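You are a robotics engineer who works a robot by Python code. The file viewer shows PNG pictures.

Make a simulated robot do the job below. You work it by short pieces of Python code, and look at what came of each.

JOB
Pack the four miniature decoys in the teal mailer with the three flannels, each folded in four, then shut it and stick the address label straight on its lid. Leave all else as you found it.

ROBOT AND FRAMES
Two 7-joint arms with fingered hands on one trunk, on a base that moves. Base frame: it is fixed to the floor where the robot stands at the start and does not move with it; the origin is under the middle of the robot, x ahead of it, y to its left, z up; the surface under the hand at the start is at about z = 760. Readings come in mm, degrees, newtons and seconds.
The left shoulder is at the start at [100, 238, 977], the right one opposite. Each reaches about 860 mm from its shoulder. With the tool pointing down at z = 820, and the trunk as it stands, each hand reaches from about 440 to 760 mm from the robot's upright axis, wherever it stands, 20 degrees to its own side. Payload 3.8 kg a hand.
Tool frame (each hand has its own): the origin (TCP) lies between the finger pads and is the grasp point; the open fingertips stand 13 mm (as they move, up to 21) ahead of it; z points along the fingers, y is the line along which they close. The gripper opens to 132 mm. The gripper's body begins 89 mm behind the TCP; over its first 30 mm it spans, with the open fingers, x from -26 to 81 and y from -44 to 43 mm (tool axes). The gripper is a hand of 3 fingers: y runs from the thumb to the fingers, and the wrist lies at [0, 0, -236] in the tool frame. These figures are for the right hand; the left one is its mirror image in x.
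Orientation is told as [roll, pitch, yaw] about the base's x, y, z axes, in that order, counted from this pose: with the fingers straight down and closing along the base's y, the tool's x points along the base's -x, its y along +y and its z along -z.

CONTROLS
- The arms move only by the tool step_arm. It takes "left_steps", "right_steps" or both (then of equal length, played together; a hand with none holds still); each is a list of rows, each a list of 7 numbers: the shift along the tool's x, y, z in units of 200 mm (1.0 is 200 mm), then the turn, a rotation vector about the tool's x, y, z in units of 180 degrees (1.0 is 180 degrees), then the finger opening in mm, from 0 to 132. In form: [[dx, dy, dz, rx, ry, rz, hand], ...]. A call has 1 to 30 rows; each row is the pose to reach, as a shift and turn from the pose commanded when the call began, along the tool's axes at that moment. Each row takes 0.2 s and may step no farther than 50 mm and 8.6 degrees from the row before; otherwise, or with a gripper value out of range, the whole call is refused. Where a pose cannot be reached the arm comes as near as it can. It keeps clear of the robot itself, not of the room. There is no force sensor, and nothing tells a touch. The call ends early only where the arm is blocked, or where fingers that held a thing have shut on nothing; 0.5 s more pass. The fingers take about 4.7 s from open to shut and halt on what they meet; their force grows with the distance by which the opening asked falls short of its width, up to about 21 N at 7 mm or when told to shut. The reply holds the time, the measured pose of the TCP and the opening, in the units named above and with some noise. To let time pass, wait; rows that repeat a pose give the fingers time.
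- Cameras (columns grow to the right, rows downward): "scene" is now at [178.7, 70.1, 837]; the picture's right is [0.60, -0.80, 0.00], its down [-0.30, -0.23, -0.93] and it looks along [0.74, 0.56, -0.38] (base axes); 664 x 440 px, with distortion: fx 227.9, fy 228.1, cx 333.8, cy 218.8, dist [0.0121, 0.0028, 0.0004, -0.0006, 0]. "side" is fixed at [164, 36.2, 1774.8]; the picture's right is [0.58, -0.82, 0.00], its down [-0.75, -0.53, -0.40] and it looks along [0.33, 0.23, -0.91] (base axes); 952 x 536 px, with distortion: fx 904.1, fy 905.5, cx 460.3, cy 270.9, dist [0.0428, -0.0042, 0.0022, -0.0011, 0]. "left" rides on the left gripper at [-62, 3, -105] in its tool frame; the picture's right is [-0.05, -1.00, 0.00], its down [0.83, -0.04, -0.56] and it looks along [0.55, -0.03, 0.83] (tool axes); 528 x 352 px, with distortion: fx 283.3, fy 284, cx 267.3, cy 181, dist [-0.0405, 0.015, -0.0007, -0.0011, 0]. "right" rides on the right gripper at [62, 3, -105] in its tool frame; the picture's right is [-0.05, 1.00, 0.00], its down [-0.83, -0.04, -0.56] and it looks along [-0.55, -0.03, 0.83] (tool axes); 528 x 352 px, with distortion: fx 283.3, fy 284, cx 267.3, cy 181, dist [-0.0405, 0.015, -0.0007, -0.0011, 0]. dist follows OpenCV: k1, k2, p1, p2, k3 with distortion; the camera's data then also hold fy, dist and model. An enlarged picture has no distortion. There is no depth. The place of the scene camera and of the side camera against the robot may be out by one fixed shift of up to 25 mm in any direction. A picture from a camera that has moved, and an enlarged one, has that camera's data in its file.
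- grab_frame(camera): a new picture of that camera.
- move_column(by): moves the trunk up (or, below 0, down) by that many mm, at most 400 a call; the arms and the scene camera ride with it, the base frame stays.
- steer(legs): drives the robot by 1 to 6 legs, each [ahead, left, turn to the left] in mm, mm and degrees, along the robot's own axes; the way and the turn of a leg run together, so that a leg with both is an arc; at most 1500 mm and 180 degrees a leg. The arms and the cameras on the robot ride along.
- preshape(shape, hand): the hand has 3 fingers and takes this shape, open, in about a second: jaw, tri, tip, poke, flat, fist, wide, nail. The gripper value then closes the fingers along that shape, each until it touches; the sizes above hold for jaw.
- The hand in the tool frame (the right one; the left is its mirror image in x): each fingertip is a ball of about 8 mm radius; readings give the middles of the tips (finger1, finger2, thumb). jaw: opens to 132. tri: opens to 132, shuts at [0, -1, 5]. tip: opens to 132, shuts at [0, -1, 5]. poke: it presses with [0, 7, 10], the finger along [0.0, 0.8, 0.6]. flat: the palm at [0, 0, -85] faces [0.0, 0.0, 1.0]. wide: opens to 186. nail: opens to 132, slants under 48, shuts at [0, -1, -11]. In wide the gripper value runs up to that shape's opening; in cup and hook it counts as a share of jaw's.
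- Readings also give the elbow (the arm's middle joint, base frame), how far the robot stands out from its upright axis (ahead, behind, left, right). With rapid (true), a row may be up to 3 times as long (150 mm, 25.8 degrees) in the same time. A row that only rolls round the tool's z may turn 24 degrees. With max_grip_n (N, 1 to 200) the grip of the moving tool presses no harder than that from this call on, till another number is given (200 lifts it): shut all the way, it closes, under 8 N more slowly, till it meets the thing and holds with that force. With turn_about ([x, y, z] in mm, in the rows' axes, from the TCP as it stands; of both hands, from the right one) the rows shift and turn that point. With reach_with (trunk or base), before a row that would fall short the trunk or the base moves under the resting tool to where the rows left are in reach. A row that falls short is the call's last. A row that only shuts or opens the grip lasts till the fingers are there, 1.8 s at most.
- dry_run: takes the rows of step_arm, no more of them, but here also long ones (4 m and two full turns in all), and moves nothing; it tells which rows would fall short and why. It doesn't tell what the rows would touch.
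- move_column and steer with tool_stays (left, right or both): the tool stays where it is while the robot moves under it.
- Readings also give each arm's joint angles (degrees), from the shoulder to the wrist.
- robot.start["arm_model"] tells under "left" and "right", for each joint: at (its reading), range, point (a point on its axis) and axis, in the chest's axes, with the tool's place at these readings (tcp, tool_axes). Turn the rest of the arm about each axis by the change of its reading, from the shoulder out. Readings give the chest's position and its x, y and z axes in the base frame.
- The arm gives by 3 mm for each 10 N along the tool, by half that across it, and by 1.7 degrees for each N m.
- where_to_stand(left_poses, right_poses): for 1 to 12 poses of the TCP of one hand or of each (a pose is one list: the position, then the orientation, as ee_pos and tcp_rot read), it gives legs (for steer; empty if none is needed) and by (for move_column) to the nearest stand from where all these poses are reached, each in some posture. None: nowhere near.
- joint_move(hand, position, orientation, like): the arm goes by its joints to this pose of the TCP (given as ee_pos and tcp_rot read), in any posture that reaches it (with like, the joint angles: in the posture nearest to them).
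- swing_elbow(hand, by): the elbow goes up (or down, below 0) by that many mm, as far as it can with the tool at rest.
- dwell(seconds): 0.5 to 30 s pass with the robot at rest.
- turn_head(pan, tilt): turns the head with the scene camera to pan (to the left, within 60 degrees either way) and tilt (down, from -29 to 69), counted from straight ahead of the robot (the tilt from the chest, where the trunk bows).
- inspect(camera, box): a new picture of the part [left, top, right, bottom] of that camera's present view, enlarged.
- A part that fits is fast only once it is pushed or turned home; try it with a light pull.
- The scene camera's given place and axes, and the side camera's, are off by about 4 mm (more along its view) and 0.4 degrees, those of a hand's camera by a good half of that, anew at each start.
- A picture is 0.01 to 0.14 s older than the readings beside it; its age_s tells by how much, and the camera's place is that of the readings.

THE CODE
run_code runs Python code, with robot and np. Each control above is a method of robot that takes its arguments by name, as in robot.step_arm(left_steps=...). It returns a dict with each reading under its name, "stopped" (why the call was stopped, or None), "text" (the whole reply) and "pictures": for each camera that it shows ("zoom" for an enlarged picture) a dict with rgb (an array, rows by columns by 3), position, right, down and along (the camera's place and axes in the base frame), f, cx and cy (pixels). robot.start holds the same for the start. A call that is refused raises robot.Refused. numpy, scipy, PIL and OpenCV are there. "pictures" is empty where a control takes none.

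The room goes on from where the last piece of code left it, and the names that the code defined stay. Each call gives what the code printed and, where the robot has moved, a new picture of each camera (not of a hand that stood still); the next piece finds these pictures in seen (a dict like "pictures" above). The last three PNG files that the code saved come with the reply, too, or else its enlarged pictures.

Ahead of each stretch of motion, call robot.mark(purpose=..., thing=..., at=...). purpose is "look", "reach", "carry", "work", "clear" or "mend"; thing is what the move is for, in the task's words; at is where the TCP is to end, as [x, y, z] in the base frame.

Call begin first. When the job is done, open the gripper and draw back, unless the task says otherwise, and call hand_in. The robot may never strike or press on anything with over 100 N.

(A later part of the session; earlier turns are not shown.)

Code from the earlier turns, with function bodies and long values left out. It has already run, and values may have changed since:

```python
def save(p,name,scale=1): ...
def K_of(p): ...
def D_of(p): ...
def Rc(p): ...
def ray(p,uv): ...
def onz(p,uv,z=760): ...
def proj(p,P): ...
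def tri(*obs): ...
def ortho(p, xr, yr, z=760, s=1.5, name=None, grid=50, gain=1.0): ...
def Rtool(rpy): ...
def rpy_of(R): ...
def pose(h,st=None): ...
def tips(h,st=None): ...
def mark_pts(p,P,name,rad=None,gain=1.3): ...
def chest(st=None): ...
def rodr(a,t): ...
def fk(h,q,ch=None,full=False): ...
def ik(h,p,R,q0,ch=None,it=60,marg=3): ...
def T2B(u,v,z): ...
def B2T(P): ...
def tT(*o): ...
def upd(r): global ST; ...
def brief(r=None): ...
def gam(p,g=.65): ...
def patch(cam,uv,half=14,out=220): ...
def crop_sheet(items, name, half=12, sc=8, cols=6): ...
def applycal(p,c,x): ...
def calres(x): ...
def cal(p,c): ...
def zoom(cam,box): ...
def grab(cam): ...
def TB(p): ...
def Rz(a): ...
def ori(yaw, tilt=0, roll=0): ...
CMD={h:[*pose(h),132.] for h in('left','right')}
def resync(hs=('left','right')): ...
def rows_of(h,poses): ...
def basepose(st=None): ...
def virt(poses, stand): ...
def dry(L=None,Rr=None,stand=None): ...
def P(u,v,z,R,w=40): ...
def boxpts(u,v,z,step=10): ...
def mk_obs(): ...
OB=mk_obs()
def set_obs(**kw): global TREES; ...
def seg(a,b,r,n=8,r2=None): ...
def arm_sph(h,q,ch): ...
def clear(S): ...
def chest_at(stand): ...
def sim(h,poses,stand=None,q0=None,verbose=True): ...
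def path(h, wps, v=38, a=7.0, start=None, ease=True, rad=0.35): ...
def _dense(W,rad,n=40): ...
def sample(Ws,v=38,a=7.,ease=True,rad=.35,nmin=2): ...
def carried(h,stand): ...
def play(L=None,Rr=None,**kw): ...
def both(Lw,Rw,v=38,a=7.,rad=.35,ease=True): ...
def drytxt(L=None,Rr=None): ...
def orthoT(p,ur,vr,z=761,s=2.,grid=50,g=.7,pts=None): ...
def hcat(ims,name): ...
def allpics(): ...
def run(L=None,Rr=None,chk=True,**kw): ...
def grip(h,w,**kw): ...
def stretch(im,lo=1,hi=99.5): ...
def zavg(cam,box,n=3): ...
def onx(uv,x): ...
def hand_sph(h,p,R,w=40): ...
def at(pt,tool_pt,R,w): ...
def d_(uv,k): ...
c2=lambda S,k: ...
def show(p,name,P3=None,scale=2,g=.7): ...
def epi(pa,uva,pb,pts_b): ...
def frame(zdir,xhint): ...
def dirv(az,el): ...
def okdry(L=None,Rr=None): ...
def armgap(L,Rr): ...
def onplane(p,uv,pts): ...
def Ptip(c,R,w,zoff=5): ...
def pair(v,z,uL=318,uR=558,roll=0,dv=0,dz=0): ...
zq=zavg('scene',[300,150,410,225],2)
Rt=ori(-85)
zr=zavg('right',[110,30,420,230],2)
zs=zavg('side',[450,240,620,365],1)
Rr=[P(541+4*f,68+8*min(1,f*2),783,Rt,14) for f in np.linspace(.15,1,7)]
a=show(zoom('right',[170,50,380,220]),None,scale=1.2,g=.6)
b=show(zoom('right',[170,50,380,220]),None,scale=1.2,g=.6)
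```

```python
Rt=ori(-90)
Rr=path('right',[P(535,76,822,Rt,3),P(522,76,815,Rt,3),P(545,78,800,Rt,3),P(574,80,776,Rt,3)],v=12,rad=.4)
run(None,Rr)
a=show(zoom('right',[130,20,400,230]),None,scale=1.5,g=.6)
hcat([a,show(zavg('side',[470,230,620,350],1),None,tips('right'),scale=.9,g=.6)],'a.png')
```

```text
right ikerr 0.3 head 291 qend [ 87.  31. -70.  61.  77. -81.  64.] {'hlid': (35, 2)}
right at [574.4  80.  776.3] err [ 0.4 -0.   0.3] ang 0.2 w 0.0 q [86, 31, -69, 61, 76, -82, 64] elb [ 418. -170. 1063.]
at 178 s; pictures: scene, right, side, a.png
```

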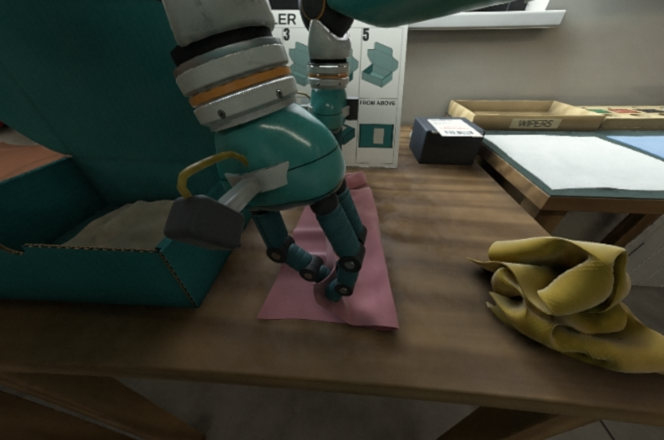

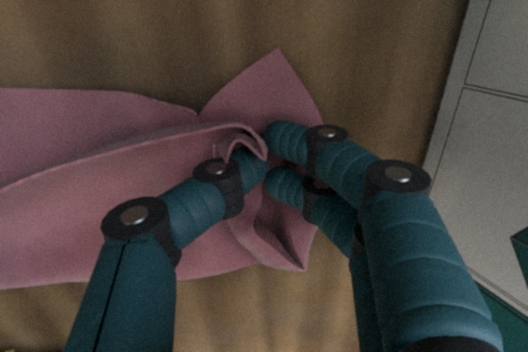

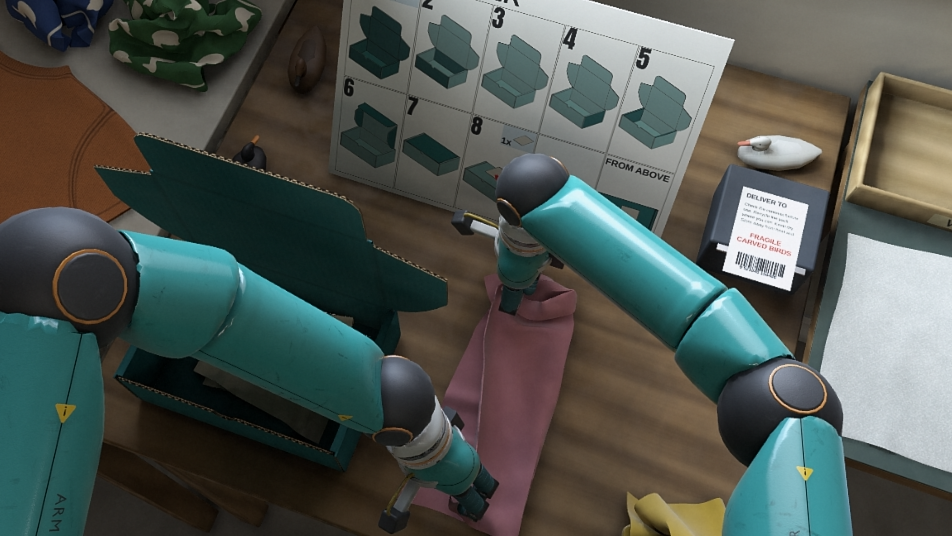

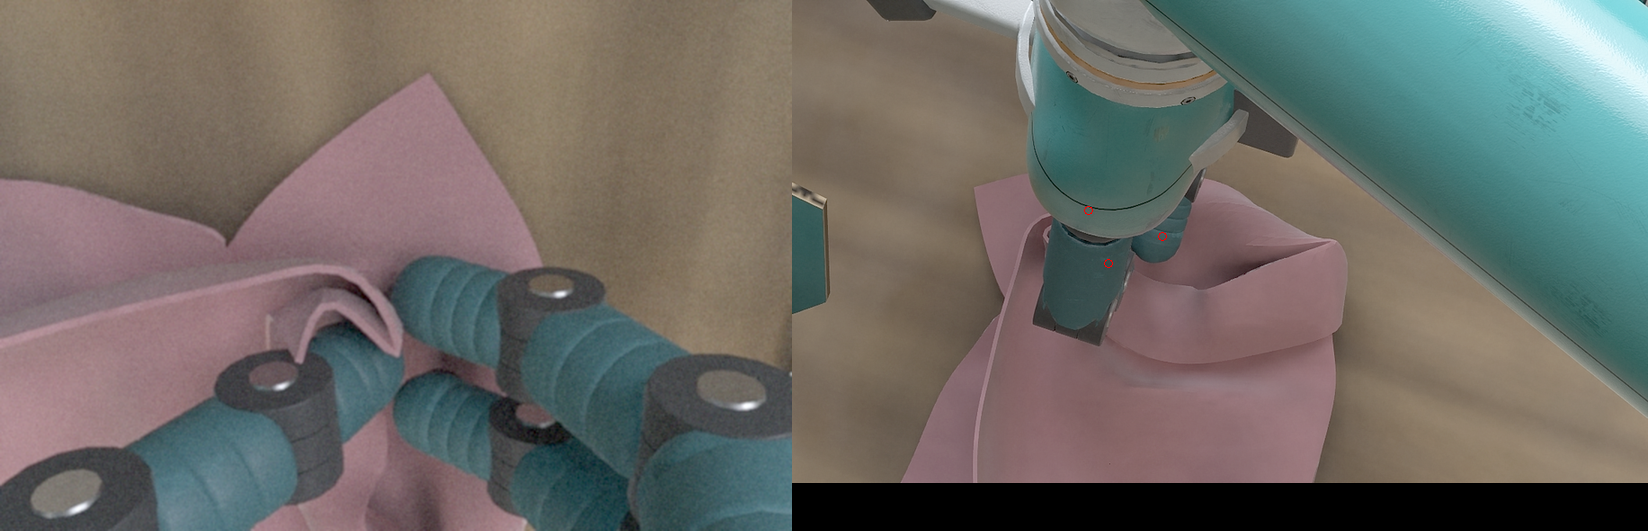

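```python
brief()
print(CMD)
print(OB)
```

```text
left T [317.9  55.  805.3] rot [17.9, 0.1, -176.7] w 0.0 tip q [127.3, 26.8, -125.2, 111.0, -65.3, 21.8, 145.1] elbT [ 276.  306. 1262.]
right T [574.4  80.  776.3] rot [0.1, -0.1, -74.8] w 0.0 tip q [86.2, 31.1, -69.1, 60.7, 76.4, -81.5, 63.5] elbT [ 418. -170. 1063.]
t 178.1 base [-14.5, -2.7, 31.6] chest [-2.6, 4.5, 1146.2] [0.8131, 0.5041, -0.2912] stopped None
{'left': [array([292.92936528, 135.43037679, 805.        ]), array([[ 9.98629535e-01,  4.97744522e-02,  1.61726999e-02],
       [ 5.23359562e-02, -9.49753126e-01, -3.08593497e-01],
       [-2.25205152e-18,  3.09016994e-01, -9.51056516e-01]]), 0], 'right': [array([533.73590068, 225.83619799, 776.        ]), array([[-0.25881905,  0.96592583,  0.        ],
       [ 0.96592583,  0.25881905,  0.        ],
       [ 0.        ,  0.        , -1.        ]]), 3]}
{'box': array([[303., 192., 760.],
       [303., 192., 763.],
       [303., 192., 766.],
       ...,
       [474., 446., 838.],
       [474., 446., 841.],
       [474., 446., 844.]], shape=(23316, 3)), 'lid': array([[474., 130., 880.],
       [474., 130., 885.],
       [474., 130., 890.],
       ...,
       [474., 506., 965.],
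       [474., 506., 970.],
       [474., 506., 975.]], shape=(3094, 3)), 'card': array([[ 653.,  -57.,  763.],
       [ 653.,  -51.,  763.],
       [ 653.,  -45.,  763.],
       ...,
       [ 803.,  351., 1025.],
       [ 803.,  357., 1025.],
       [ 803.,  363., 1025.]], shape=(3550, 3)), 'yellow': array([[ 290.  , -215.  ,  845.  ],
       [ 290.  , -205.  ,  845.  ],
       [ 290.  , -195.  ,  845.  ],
       [ 290.  , -185.  ,  845.  ],
       [ 290.  , -175.  ,  845.  ],
       [ 290.  , -165.  ,  845.  ],
       [ 290.  , -155.  ,  845.  ],
       [ 290.  , -145.  ,  845.  ],
       [ 290.  , -135.  ,  845.  ],
       [ 290.  , -125.  ,  845.  ],
       [ 290.  , -115.  ,  845.  ],
       [ 300.  , -215.  ,  845.  ],
       [ 300.  , -205.  ,  845.  ],
       [ 300.  , -195.  ,  845.  ],
       [ 300.  , -185.  ,  845.  ],
       [ 300.  , -175.  ,  845.  ],
       [ 300.  , -165.  ,  845.  ],
       [ 300.  , -155.  ,  845.  ],
       [ 300.  , -145.  ,  845.  ],
       [ 300.  , -135.  ,  845.  ],
       [ 300.  , -125.  ,  845.  ],
       [ 300.  , -115.  ,  845.  ],
       [ 310.  , -215.  ,  845.  ],
       [ 310.  , -205.  ,  845.  ],
       [ 310.  , -195.  ,  845.  ],
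       [ 310.  , -185.  ,  845.  ],
       [ 310.  , -175.  ,  845.  ],
       [ 310.  , -165.  ,  845.  ],
       [ 310.  , -155.  ,  845.  ],
       [ 310.  , -145.  ,  845.  ],
       [ 310.  , -135.  ,  845.  ],
       [ 310.  , -125.  ,  845.  ],
       [ 310.  , -115.  ,  845.  ],
       [ 320.  , -215.  ,  845.  ],
       [ 320.  , -205.  ,  845.  ],
       [ 320.  , -195.  ,  845.  ],
       [ 320.  , -185.  ,  845.  ],
       [ 320.  , -175.  ,  845.  ],
       [ 320.  , -165.  ,  845.  ],
       [ 320.  , -155.  ,  845.  ],
       [ 320.  , -145.  ,  845.  ],
       [ 320.  , -135.  ,  845.  ],
       [ 320.  , -125.  ,  845.  ],
       [ 320.  , -115.  ,  845.  ],
       [ 330.  , -215.  ,  845.  ],
       [ 330.  , -205.  ,  845.  ],
       [ 330.  , -195.  ,  845.  ],
       [ 330.  , -185.  ,  845.  ],
       [ 330.  , -175.  ,  845.  ],
       [ 330.  , -165.  ,  845.  ],
       [ 330.  , -155.  ,  845.  ],
       [ 330.  , -145.  ,  845.  ],
       [ 330.  , -135.  ,  845.  ],
       [ 330.  , -125.  ,  845.  ],
       [ 330.  , -115.  ,  845.  ],
       [ 340.  , -215.  ,  845.  ],
       [ 340.  , -205.  ,  845.  ],
       [ 340.  , -195.  ,  845.  ],
       [ 340.  , -185.  ,  845.  ],
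       [ 340.  , -175.  ,  845.  ],
       [ 340.  , -165.  ,  845.  ],
       [ 340.  , -155.  ,  845.  ],
       [ 340.  , -145.  ,  845.  ],
       [ 340.  , -135.  ,  845.  ],
       [ 340.  , -125.  ,  845.  ],
       [ 340.  , -115.  ,  845.  ],
       [ 350.  , -215.  ,  845.  ],
       [ 350.  , -205.  ,  845.  ],
       [ 350.  , -195.  ,  845.  ],
       [ 350.  , -185.  ,  845.  ],
       [ 350.  , -175.  ,  845.  ],
       [ 350.  , -165.  ,  845.  ],
       [ 350.  , -155.  ,  845.  ],
       [ 350.  , -145.  ,  845.  ],
       [ 350.  , -135.  ,  845.  ],
       [ 350.  , -125.  ,  845.  ],
       [ 350.  , -115.  ,  845.  ],
       [ 360.  , -215.  ,  845.  ],
       [ 360.  , -205.  ,  845.  ],
       [ 360.  , -195.  ,  845.  ],
       [ 360.  , -185.  ,  845.  ],
       [ 360.  , -175.  ,  845.  ],
       [ 360.  , -165.  ,  845.  ],
       [ 360.  , -155.  ,  845.  ],
       [ 360.  , -145.  ,  845.  ],
       [ 360.  , -135.  ,  845.  ],
       [ 360.  , -125.  ,  845.  ],
       [ 360.  , -115.  ,  845.  ],
       [ 370.  , -215.  ,  845.  ],
       [ 370.  , -205.  ,  845.  ],
       [ 370.  , -195.  ,  845.  ],
       [ 370.  , -185.  ,  845.  ],
       [ 370.  , -175.  ,  845.  ],
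       [ 370.  , -165.  ,  845.  ],
       [ 370.  , -155.  ,  845.  ],
       [ 370.  , -145.  ,  845.  ],
       [ 370.  , -135.  ,  845.  ],
       [ 370.  , -125.  ,  845.  ],
       [ 370.  , -115.  ,  845.  ],
       [ 370.  , -160.  ,  800.  ],
       [ 370.  , -148.25,  800.  ],
       [ 370.  , -136.5 ,  800.  ],
       [ 370.  , -124.75,  800.  ],
       [ 370.  , -113.  ,  800.  ],
       [ 383.  , -160.  ,  800.  ],
       [ 383.  , -148.25,  800.  ],
       [ 383.  , -136.5 ,  800.  ],
       [ 383.  , -124.75,  800.  ],
       [ 383.  , -113.  ,  800.  ],
       [ 396.  , -160.  ,  800.  ],
       [ 396.  , -148.25,  800.  ],
       [ 396.  , -136.5 ,  800.  ],
       [ 396.  , -124.75,  800.  ],
       [ 396.  , -113.  ,  800.  ]]), 'printer': array([[ 690. , -240. ,  762. ],
       [ 690. , -240. ,  773.2],
       [ 690. , -240. ,  784.4],
       ...,
       [ 812. , -125. ,  795.6],
       [ 812. , -125. ,  806.8],
       [ 812. , -125. ,  818. ]], shape=(936, 3))}
at 178 s; pictures: none, as the robot has not moved
```

```python
import inspect as _i
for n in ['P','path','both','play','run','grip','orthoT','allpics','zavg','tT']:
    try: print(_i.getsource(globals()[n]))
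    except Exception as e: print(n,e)
ps=grab('side');pr=grab('right');pl=grab('left');pc=grab('scene')
a=orthoT(ps,(250,720),(-260,260),z=765,s=1.8)
print(type(a))
```

```text
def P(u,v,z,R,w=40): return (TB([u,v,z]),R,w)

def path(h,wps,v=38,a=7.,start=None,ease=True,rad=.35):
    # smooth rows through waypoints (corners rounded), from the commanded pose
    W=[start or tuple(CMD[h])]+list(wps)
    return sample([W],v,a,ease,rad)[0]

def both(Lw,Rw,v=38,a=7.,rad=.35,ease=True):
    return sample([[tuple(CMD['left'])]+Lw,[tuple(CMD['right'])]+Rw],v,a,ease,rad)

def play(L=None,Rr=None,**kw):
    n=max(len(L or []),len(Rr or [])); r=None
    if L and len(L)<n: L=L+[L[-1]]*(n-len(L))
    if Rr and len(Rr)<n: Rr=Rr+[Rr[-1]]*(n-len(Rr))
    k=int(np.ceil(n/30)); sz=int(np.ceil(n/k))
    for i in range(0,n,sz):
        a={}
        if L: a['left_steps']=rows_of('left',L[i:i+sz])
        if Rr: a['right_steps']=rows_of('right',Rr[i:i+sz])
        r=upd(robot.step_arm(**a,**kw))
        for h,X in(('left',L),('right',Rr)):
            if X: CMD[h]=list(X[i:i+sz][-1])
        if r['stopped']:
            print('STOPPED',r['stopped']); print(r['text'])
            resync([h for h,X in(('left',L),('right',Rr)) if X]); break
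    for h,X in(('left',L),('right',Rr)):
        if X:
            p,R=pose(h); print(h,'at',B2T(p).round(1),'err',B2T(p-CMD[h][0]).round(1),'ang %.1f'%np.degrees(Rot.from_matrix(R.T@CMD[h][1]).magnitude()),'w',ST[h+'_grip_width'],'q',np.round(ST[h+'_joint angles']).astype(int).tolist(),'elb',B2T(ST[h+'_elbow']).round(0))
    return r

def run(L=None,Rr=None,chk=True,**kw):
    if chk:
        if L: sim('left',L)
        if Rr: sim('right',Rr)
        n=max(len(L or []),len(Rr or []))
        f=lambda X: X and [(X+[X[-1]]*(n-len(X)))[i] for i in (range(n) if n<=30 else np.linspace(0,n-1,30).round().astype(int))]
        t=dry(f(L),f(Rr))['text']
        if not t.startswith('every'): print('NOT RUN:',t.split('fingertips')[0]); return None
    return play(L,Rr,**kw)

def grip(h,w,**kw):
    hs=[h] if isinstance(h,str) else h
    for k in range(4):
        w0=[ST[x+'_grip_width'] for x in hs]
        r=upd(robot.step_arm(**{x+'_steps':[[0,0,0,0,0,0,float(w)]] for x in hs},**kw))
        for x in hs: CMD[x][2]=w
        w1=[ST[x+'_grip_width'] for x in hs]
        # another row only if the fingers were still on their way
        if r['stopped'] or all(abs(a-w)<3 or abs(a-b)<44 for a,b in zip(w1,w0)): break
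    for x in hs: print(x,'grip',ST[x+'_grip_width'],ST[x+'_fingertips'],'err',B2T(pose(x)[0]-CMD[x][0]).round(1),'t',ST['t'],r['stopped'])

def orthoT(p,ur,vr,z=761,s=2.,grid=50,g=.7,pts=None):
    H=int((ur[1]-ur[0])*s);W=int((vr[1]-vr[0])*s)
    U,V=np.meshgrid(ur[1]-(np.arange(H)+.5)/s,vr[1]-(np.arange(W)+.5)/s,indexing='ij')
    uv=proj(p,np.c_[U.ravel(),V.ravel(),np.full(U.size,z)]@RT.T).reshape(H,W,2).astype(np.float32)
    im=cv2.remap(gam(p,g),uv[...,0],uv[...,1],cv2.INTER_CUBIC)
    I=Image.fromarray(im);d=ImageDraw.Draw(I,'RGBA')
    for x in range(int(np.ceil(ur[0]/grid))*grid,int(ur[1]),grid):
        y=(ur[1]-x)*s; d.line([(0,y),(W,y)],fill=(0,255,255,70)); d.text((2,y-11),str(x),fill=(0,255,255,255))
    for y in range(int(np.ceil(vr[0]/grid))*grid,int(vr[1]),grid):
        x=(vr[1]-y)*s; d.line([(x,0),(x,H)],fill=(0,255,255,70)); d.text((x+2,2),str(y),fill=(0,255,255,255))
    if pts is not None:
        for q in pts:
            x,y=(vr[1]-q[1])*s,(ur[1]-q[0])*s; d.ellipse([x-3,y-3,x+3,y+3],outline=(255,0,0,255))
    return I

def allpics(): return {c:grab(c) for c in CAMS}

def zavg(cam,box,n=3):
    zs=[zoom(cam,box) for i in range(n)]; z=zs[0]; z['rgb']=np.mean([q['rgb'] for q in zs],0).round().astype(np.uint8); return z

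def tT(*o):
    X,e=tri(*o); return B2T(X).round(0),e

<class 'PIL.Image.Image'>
at 178 s; pictures: none, as the robot has not moved
```

```python
a.save('a.png')
show(pr,'b.png',scale=2)
show(pc,'c.png',scale=2)
```

```text
at 178 s; pictures: a.png, b.png, c.png
```

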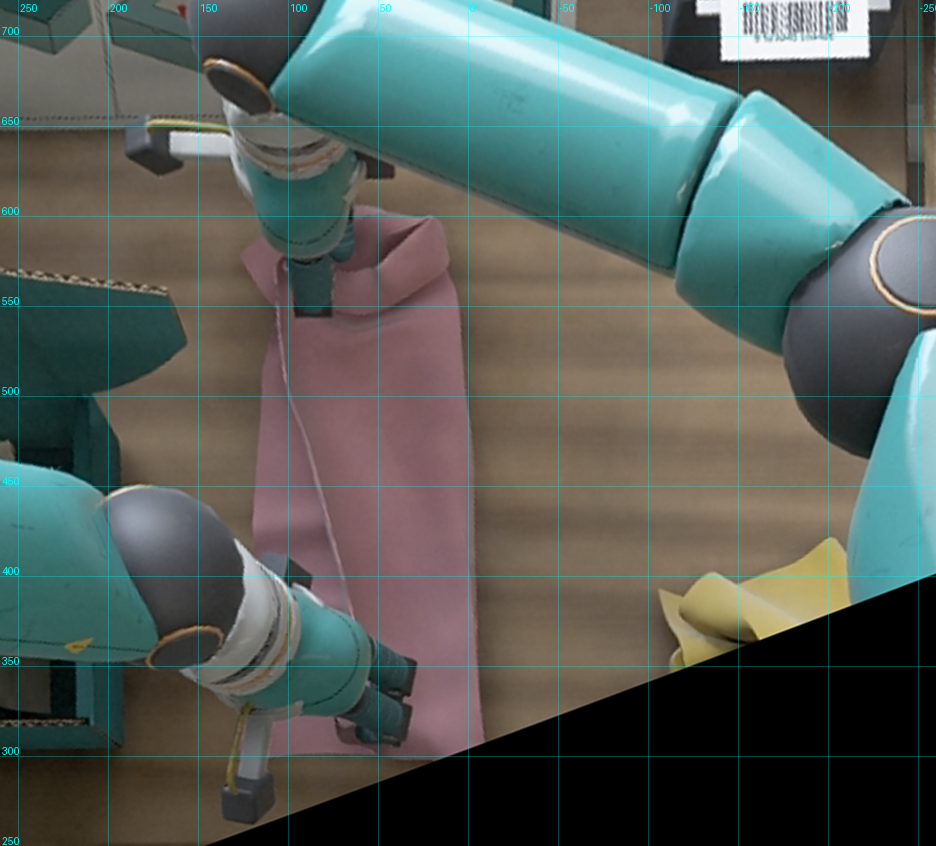

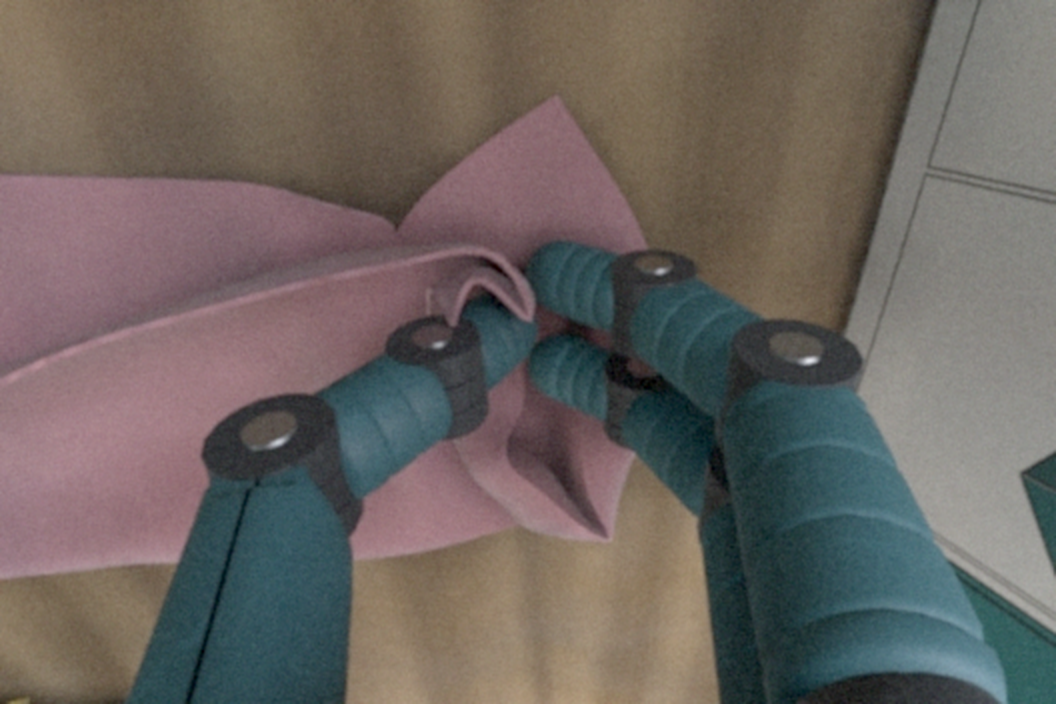

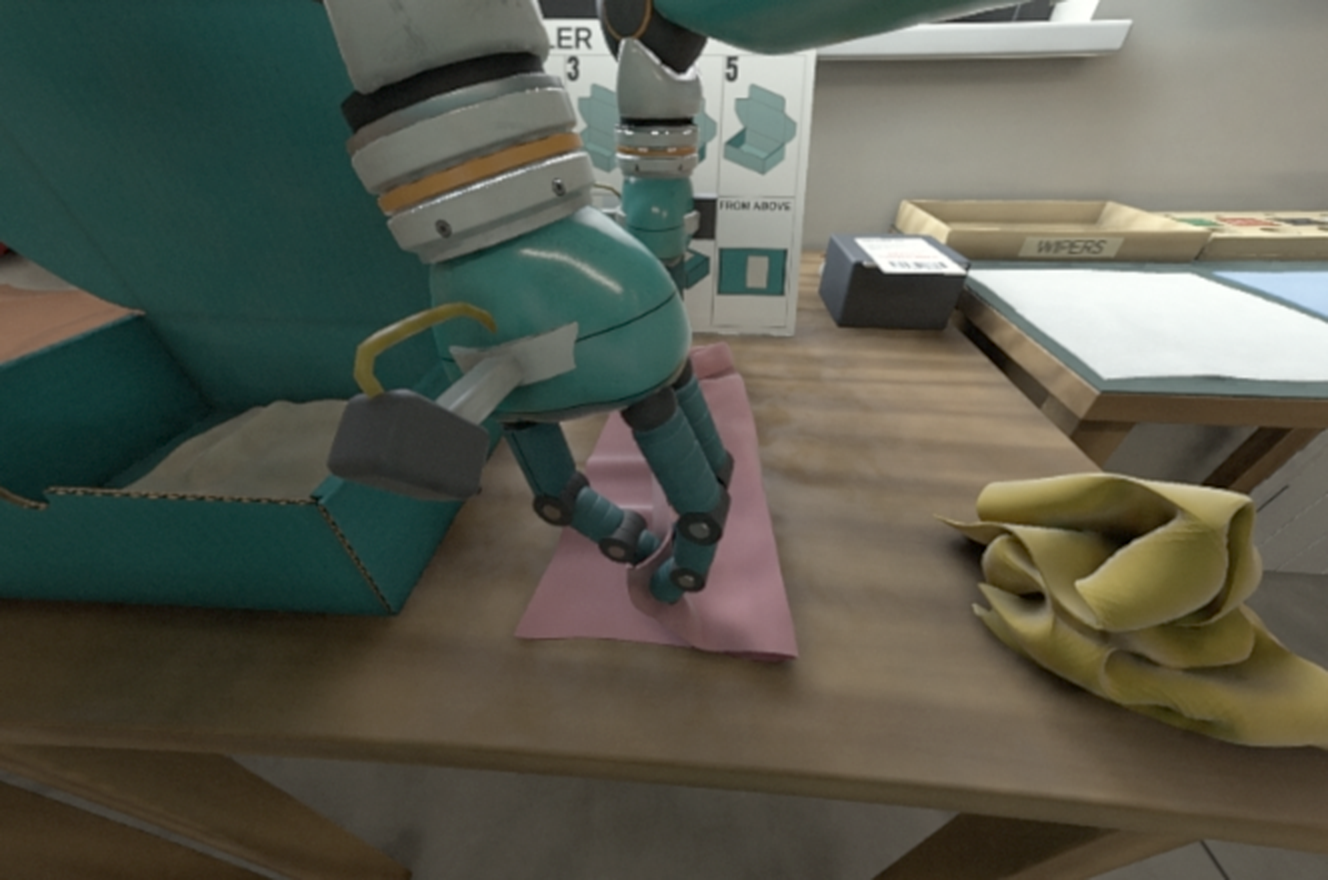

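```python
robot.mark(purpose='mend',thing='pink flannel (smooth out folded-back edge)',at=TB([618,80,775]).round().tolist())
Rr=path('right',[P(585,80,775,ori(-90),0),P(618,80,775,ori(-90),0)],v=12)
r=run(None,Rr)
pr=grab('right');ps=grab('side')
show(pr,'b.png',scale=2)
orthoT(ps,(250,720),(-160,260),z=765,s=1.8).save('a.png')
```

```text
right ikerr 0.2 head 266 qend [ 89.  24. -68.  41.  78. -80.  51.] {'hcard': (10, 4)}
right at [617.5  80.4 775.4] err [-0.5  0.4  0.4] ang 0.2 w 0.0 q [89, 24, -68, 41, 77, -80, 51] elb [ 412. -129. 1068.]
at 180 s; pictures: scene, right, side, b.png, a.png
```

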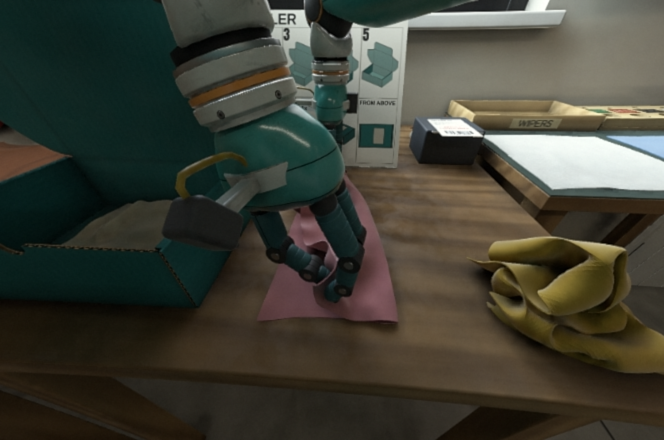

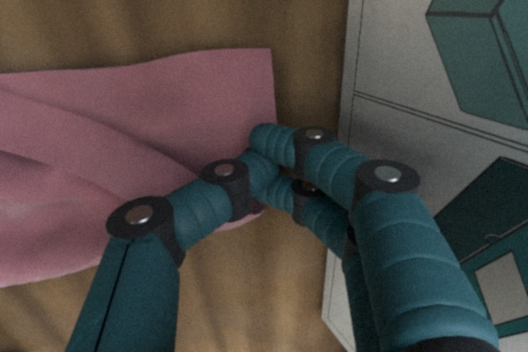

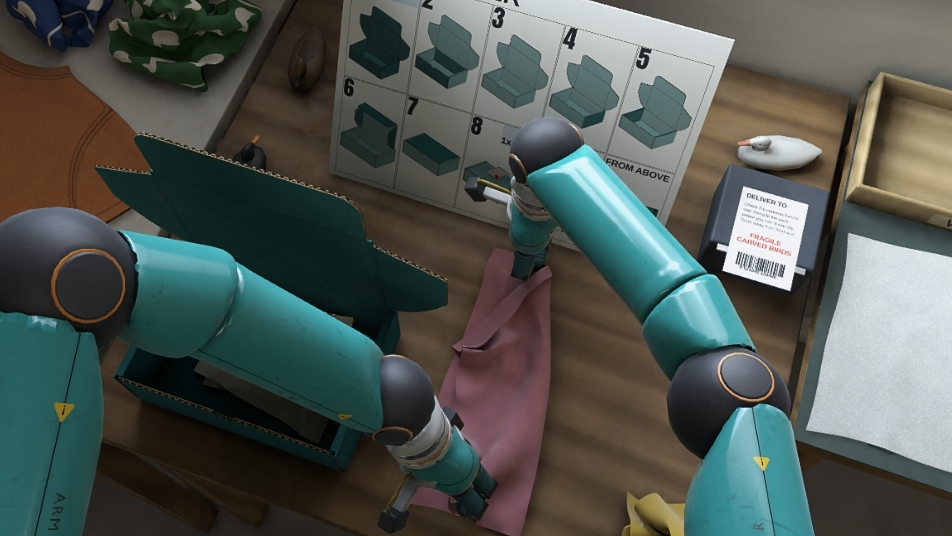

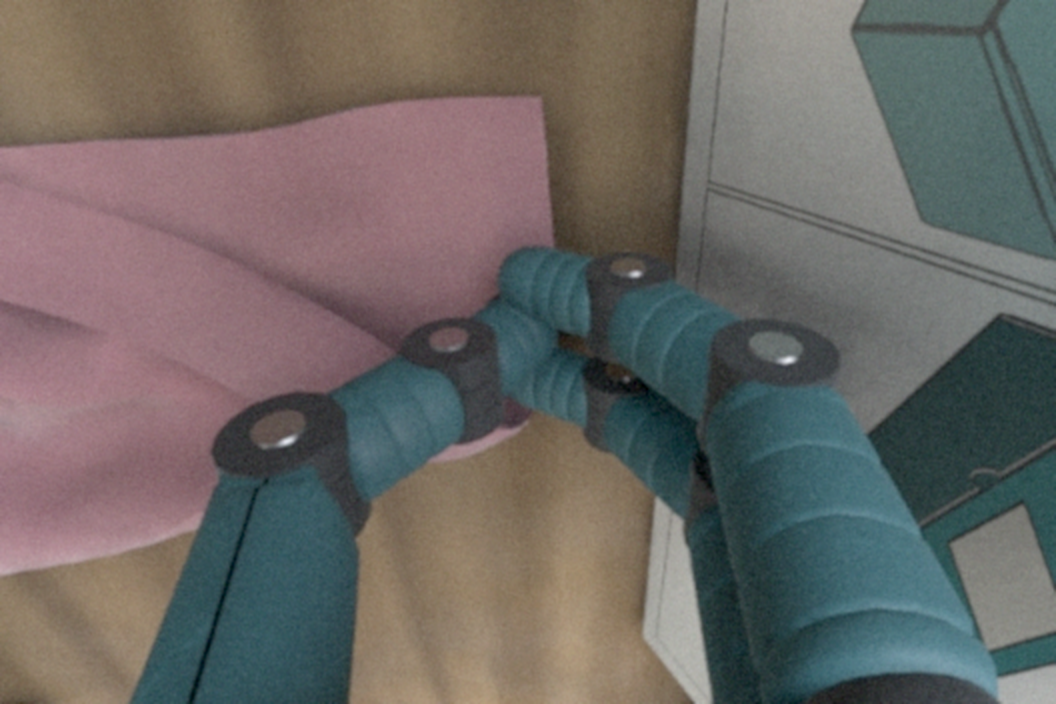

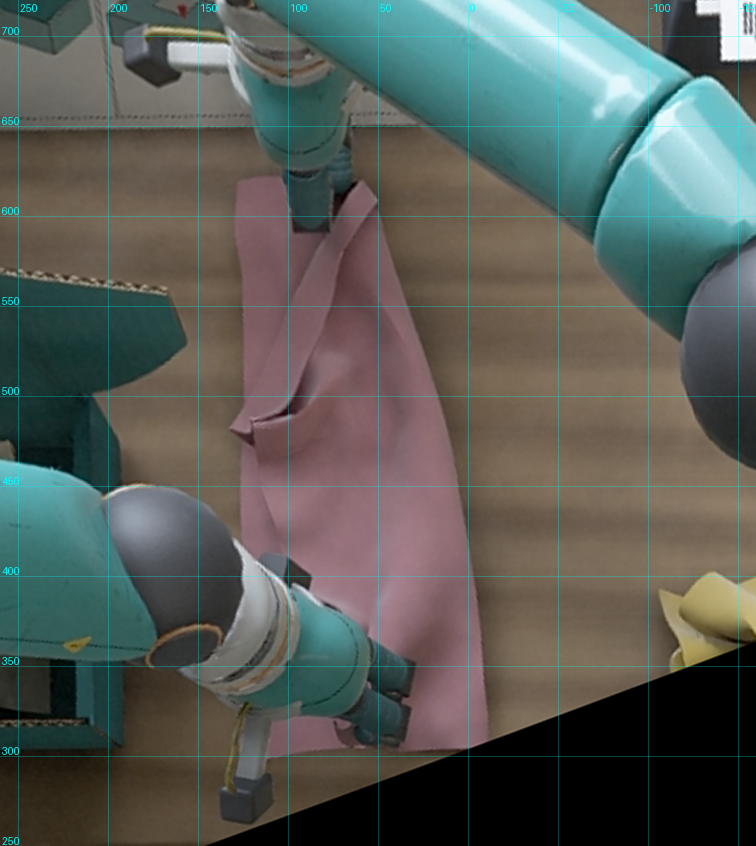

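```python
z1=zavg('side',[400,230,580,410],4)
z2=zavg('side',[400,380,580,536],4)
pl=grab('left')
hcat([gam(z1,.6)],'a.png')
hcat([gam(z2,.6)],'b.png')
show(pl,'c.png',scale=2)
```

```text
at 180 s; pictures: a.png, b.png, c.png
```

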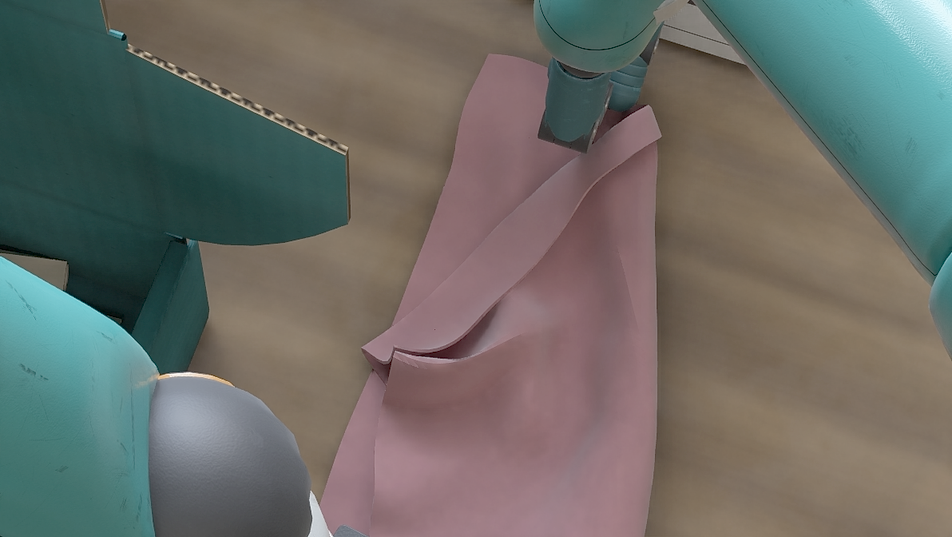

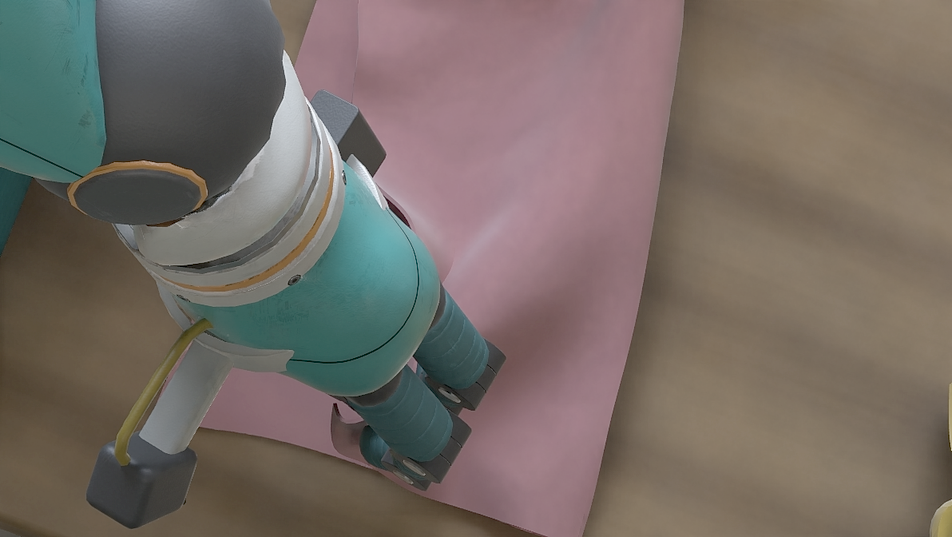

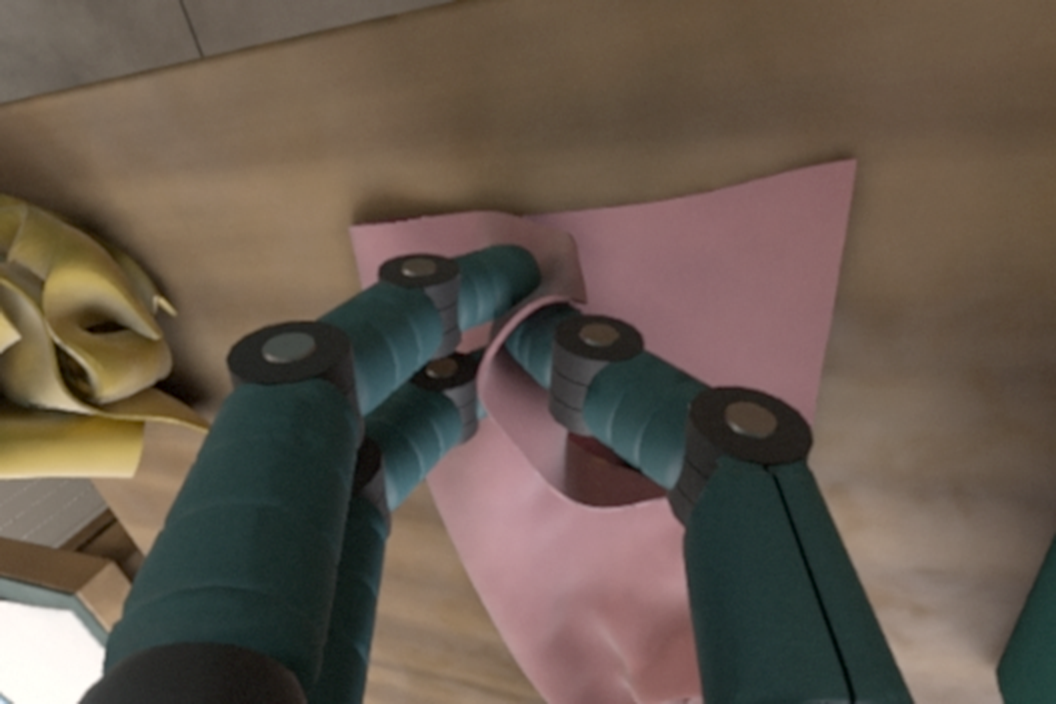

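```python
pr=grab('right')
for uv in [(855/2,160/2),(822/2,400/2),(600/2,210/2),(352/2,226/2)]:
    print('L',B2T(onz(pl,uv,762)).round(1))
for uv in [(541/2,98/2),(552/2,240/2),(400/2,100/2),(230/2,135/2),(0,148/2),(390/2,340/2),(200/2,240/2)]:
    print('R',B2T(onz(pr,uv,762)).round(1))
print(robot.start['arm_model']['right'].keys() if hasattr(robot.start['arm_model']['right'],'keys') else robot.start['arm_model']['right'])
print(robot.start['arm_model']['right'])
```

```text
L [294. 122. 762.]
L [359.5 121.5 762. ]
L [302.6  62.3 762. ]
L [303.4 -17.4 762. ]
R [622.  125.9 762. ]
R [623.3  96.8 762. ]
R [594.6 126.8 762. ]
R [559.3 122.1 762. ]
R [511.2 122.1 762. ]
R [582.8  72.7 762. ]
R [545.1 100.5 762. ]
dict_keys(['at', 'range', 'point', 'axis', 'slides', 'tcp', 'tool_axes'])
{'at': [153.25, 41.93, -78.05, 87.44, 121.23, -99.42, -7.66], 'range': [[-66.0, 170.0], [-23.0, 147.0], [-147.0, 147.0], [2.0, 144.0], [-164.0, 164.0], [-115.0, 115.0], [-172.0, 172.0]], 'point': [[20.0, -173.9, 0.0], [29.2, -231.5, 36.9], [68.7, -247.0, 123.8], [161.0, -254.0, 331.7], [174.7, -167.1, 378.6], [178.3, 30.5, 422.3], [209.0, 30.8, 376.7]], 'axis': [[0.0, -0.9553, 0.2955], [0.893, -0.133, -0.43], [0.4088, -0.1602, 0.8985], [-0.9126, -0.0724, 0.4023], [0.0177, 0.9763, 0.2158], [0.8224, -0.137, 0.5522], [0.5581, 0.0056, -0.8298]], 'slides': [False, False, False, False, False, False, False], 'tcp': [310.2, 31.8, 226.2], 'tool_axes': [[-0.8298, 0.0037, -0.5581], [0.0, 1.0, 0.0067], [0.5581, 0.0056, -0.8298]]}
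at 180 s; pictures: none, as the robot has not moved
```

```python
robot.mark(purpose='mend',thing='pink flannel (take it by its two clean corners)',at=TB([327,104,795]).round().tolist())
L=path('left',[P(318,15,797,ori(160,0,10),0)],v=20)
sim('left',L)
r=play(L,None)
grip('left',34)
Lw=[P(318,25,835,ori(145,0,5),34),P(327,95,825,ori(95),34),P(327,104,797,ori(90),34)]
Rw=[P(614,84,795,ori(-90),12),P(596,104,800,ori(-90),30),P(592,108,793,ori(-90),34)]
L,Rr=both(Lw,Rw,v=25,a=7.5)
print(armgap(L,Rr))
r=run(L,Rr)
pl=grab('left');pr=grab('right')
show(pl,'a.png',[TB([302,92,763]),TB([302,116,763]),TB([352,104,763])],scale=2)
show(pr,'b.png',[TB([617,96,763]),TB([617,120,763]),TB([567,108,763])],scale=2)
```

```text
left ikerr 0.2 head 175 qend [ 130.   15. -123.  104.  -65.   29.  146.] {}
left at [318.4  14.6 797.5] err [ 0.4 -0.4  0.5] ang 0.3 w 0.0 q [130, 15, -123, 104, -64, 29, 145] elb [ 282.  238. 1260.]
left grip 35.0 [[-12.9, 25.5, 4.6], [11.6, 26.5, 5.0], [-0.4, -26.7, 3.4]] err [ 0.3 -0.3  0.4] t 182.0 None
arm gap (102, 1) pinch distance [307, 305, 302, 298, 293, 288, 284, 279, 275, 270, 266, 265]
None
left ikerr 0.3 head 165 qend [ 127.   25. -122.  111.  -82.   40.   84.] {}
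right ikerr 0.1 head 266 qend [ 90.  24. -68.  48.  77. -83.  58.] {'hcard': (10, 0)}
left at [327.1 103.9 797.3] err [ 0.1 -0.1  0.3] ang 0.1 w 34.7 q [127, 25, -122, 111, -82, 40, 84] elb [ 278.  296. 1258.]
right at [591.9 108.  793.5] err [-0.1 -0.   0.5] ang 0.3 w 34.1 q [91, 25, -69, 48, 78, -82, 58] elb [ 413. -127. 1077.]
at 185 s; pictures: scene, right, left, side, a.png, b.png
```

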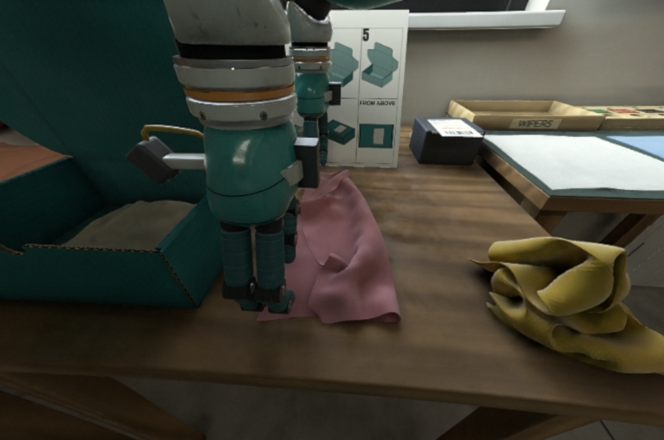

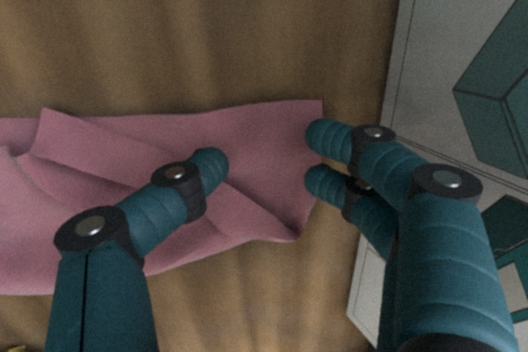

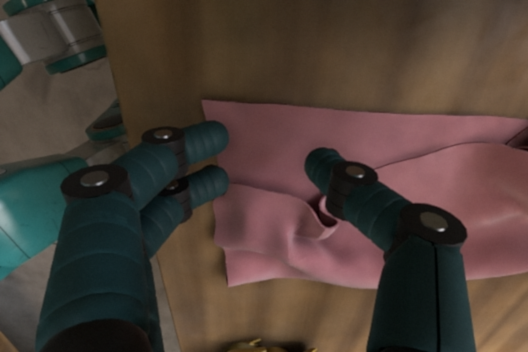

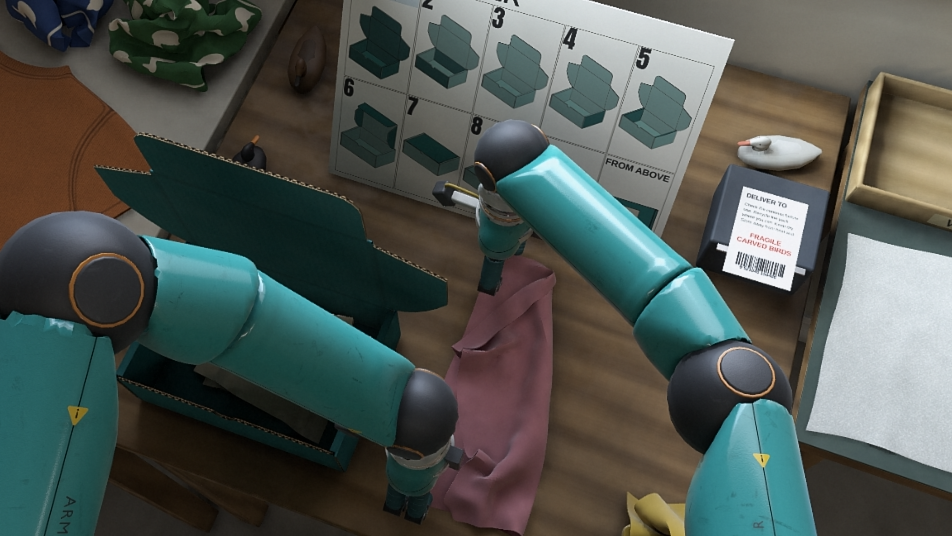

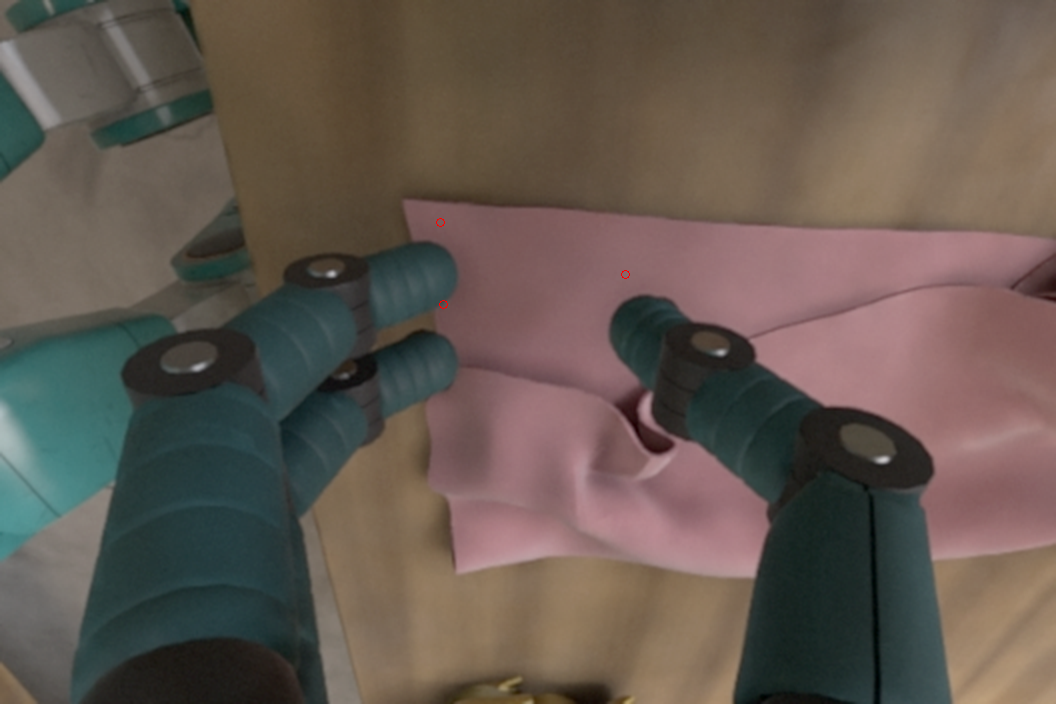

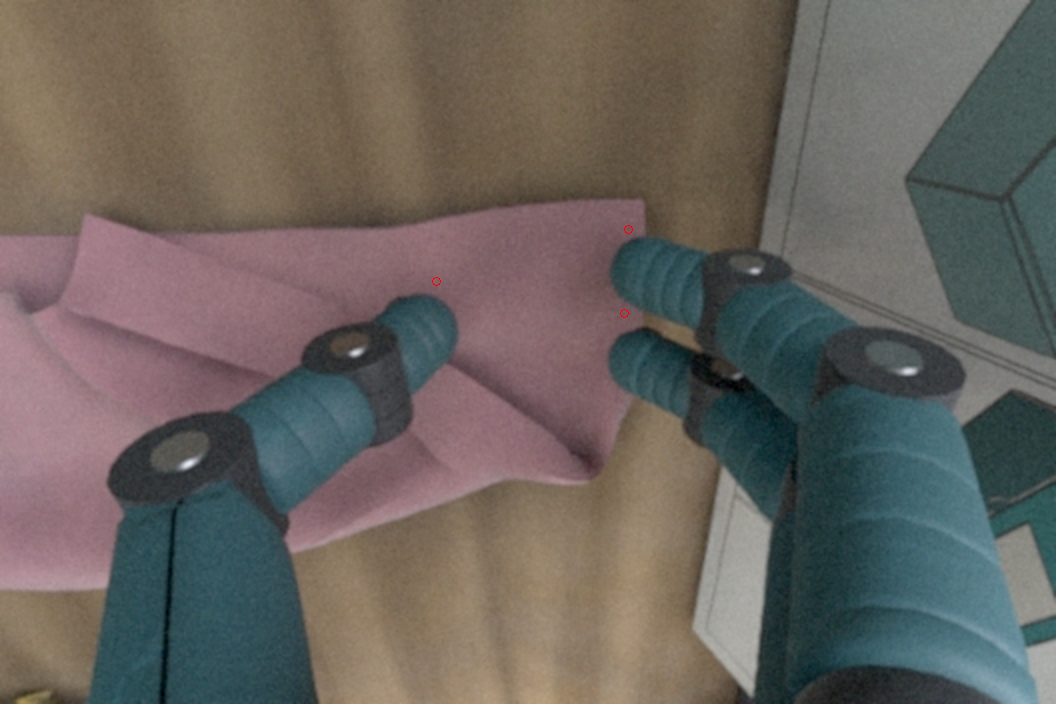

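```python
robot.mark(purpose='reach',thing='pink flannel corners',at=TB([330,104,775]).round().tolist())
L,Rr=both([P(330,104,774.5,ori(90),34)],[P(591,108,771,ori(-90),34)],v=12)
L=L+[L[-1]];Rr=Rr+[Rr[-1]]
ws=[28,22,16,10,4,0,0]
for k,w in enumerate(ws):
    s=min(15,(k+1)*2.5)
    L.append(P(330+s,104,774.5,ori(90),w)); Rr.append(P(591-s,108,771,ori(-90),w))
r=play(L,Rr)
grip(['left','right'],0)
pl=grab('left');pr=grab('right')
show(pl,'a.png',scale=2);show(pr,'b.png',scale=2)
```

```text
left at [345.5 103.3 775.5] err [ 0.5 -0.7  1. ] ang 0.3 w 6.4 q [123, 23, -122, 105, -82, 41, 81] elb [ 285.  294. 1234.]
right at [576.2 107.1 771.4] err [ 0.2 -0.9  0.4] ang 0.3 w 4.2 q [88, 25, -70, 53, 76, -81, 62] elb [ 412. -136. 1063.]
left grip 4.6 [[-11.9, 5.5, 3.9], [11.6, 6.6, 3.2], [0.3, -3.3, 0.3]] err [ 0.4 -0.9  1.3] t 188.6 None
right grip 1.9 [[11.9, 5.6, 3.8], [-12.1, 1.8, 2.2], [-0.2, -2.3, -0.3]] err [-0.  -0.7  0.7] t 188.6 None
at 189 s; pictures: scene, right, left, side, a.png, b.png
```

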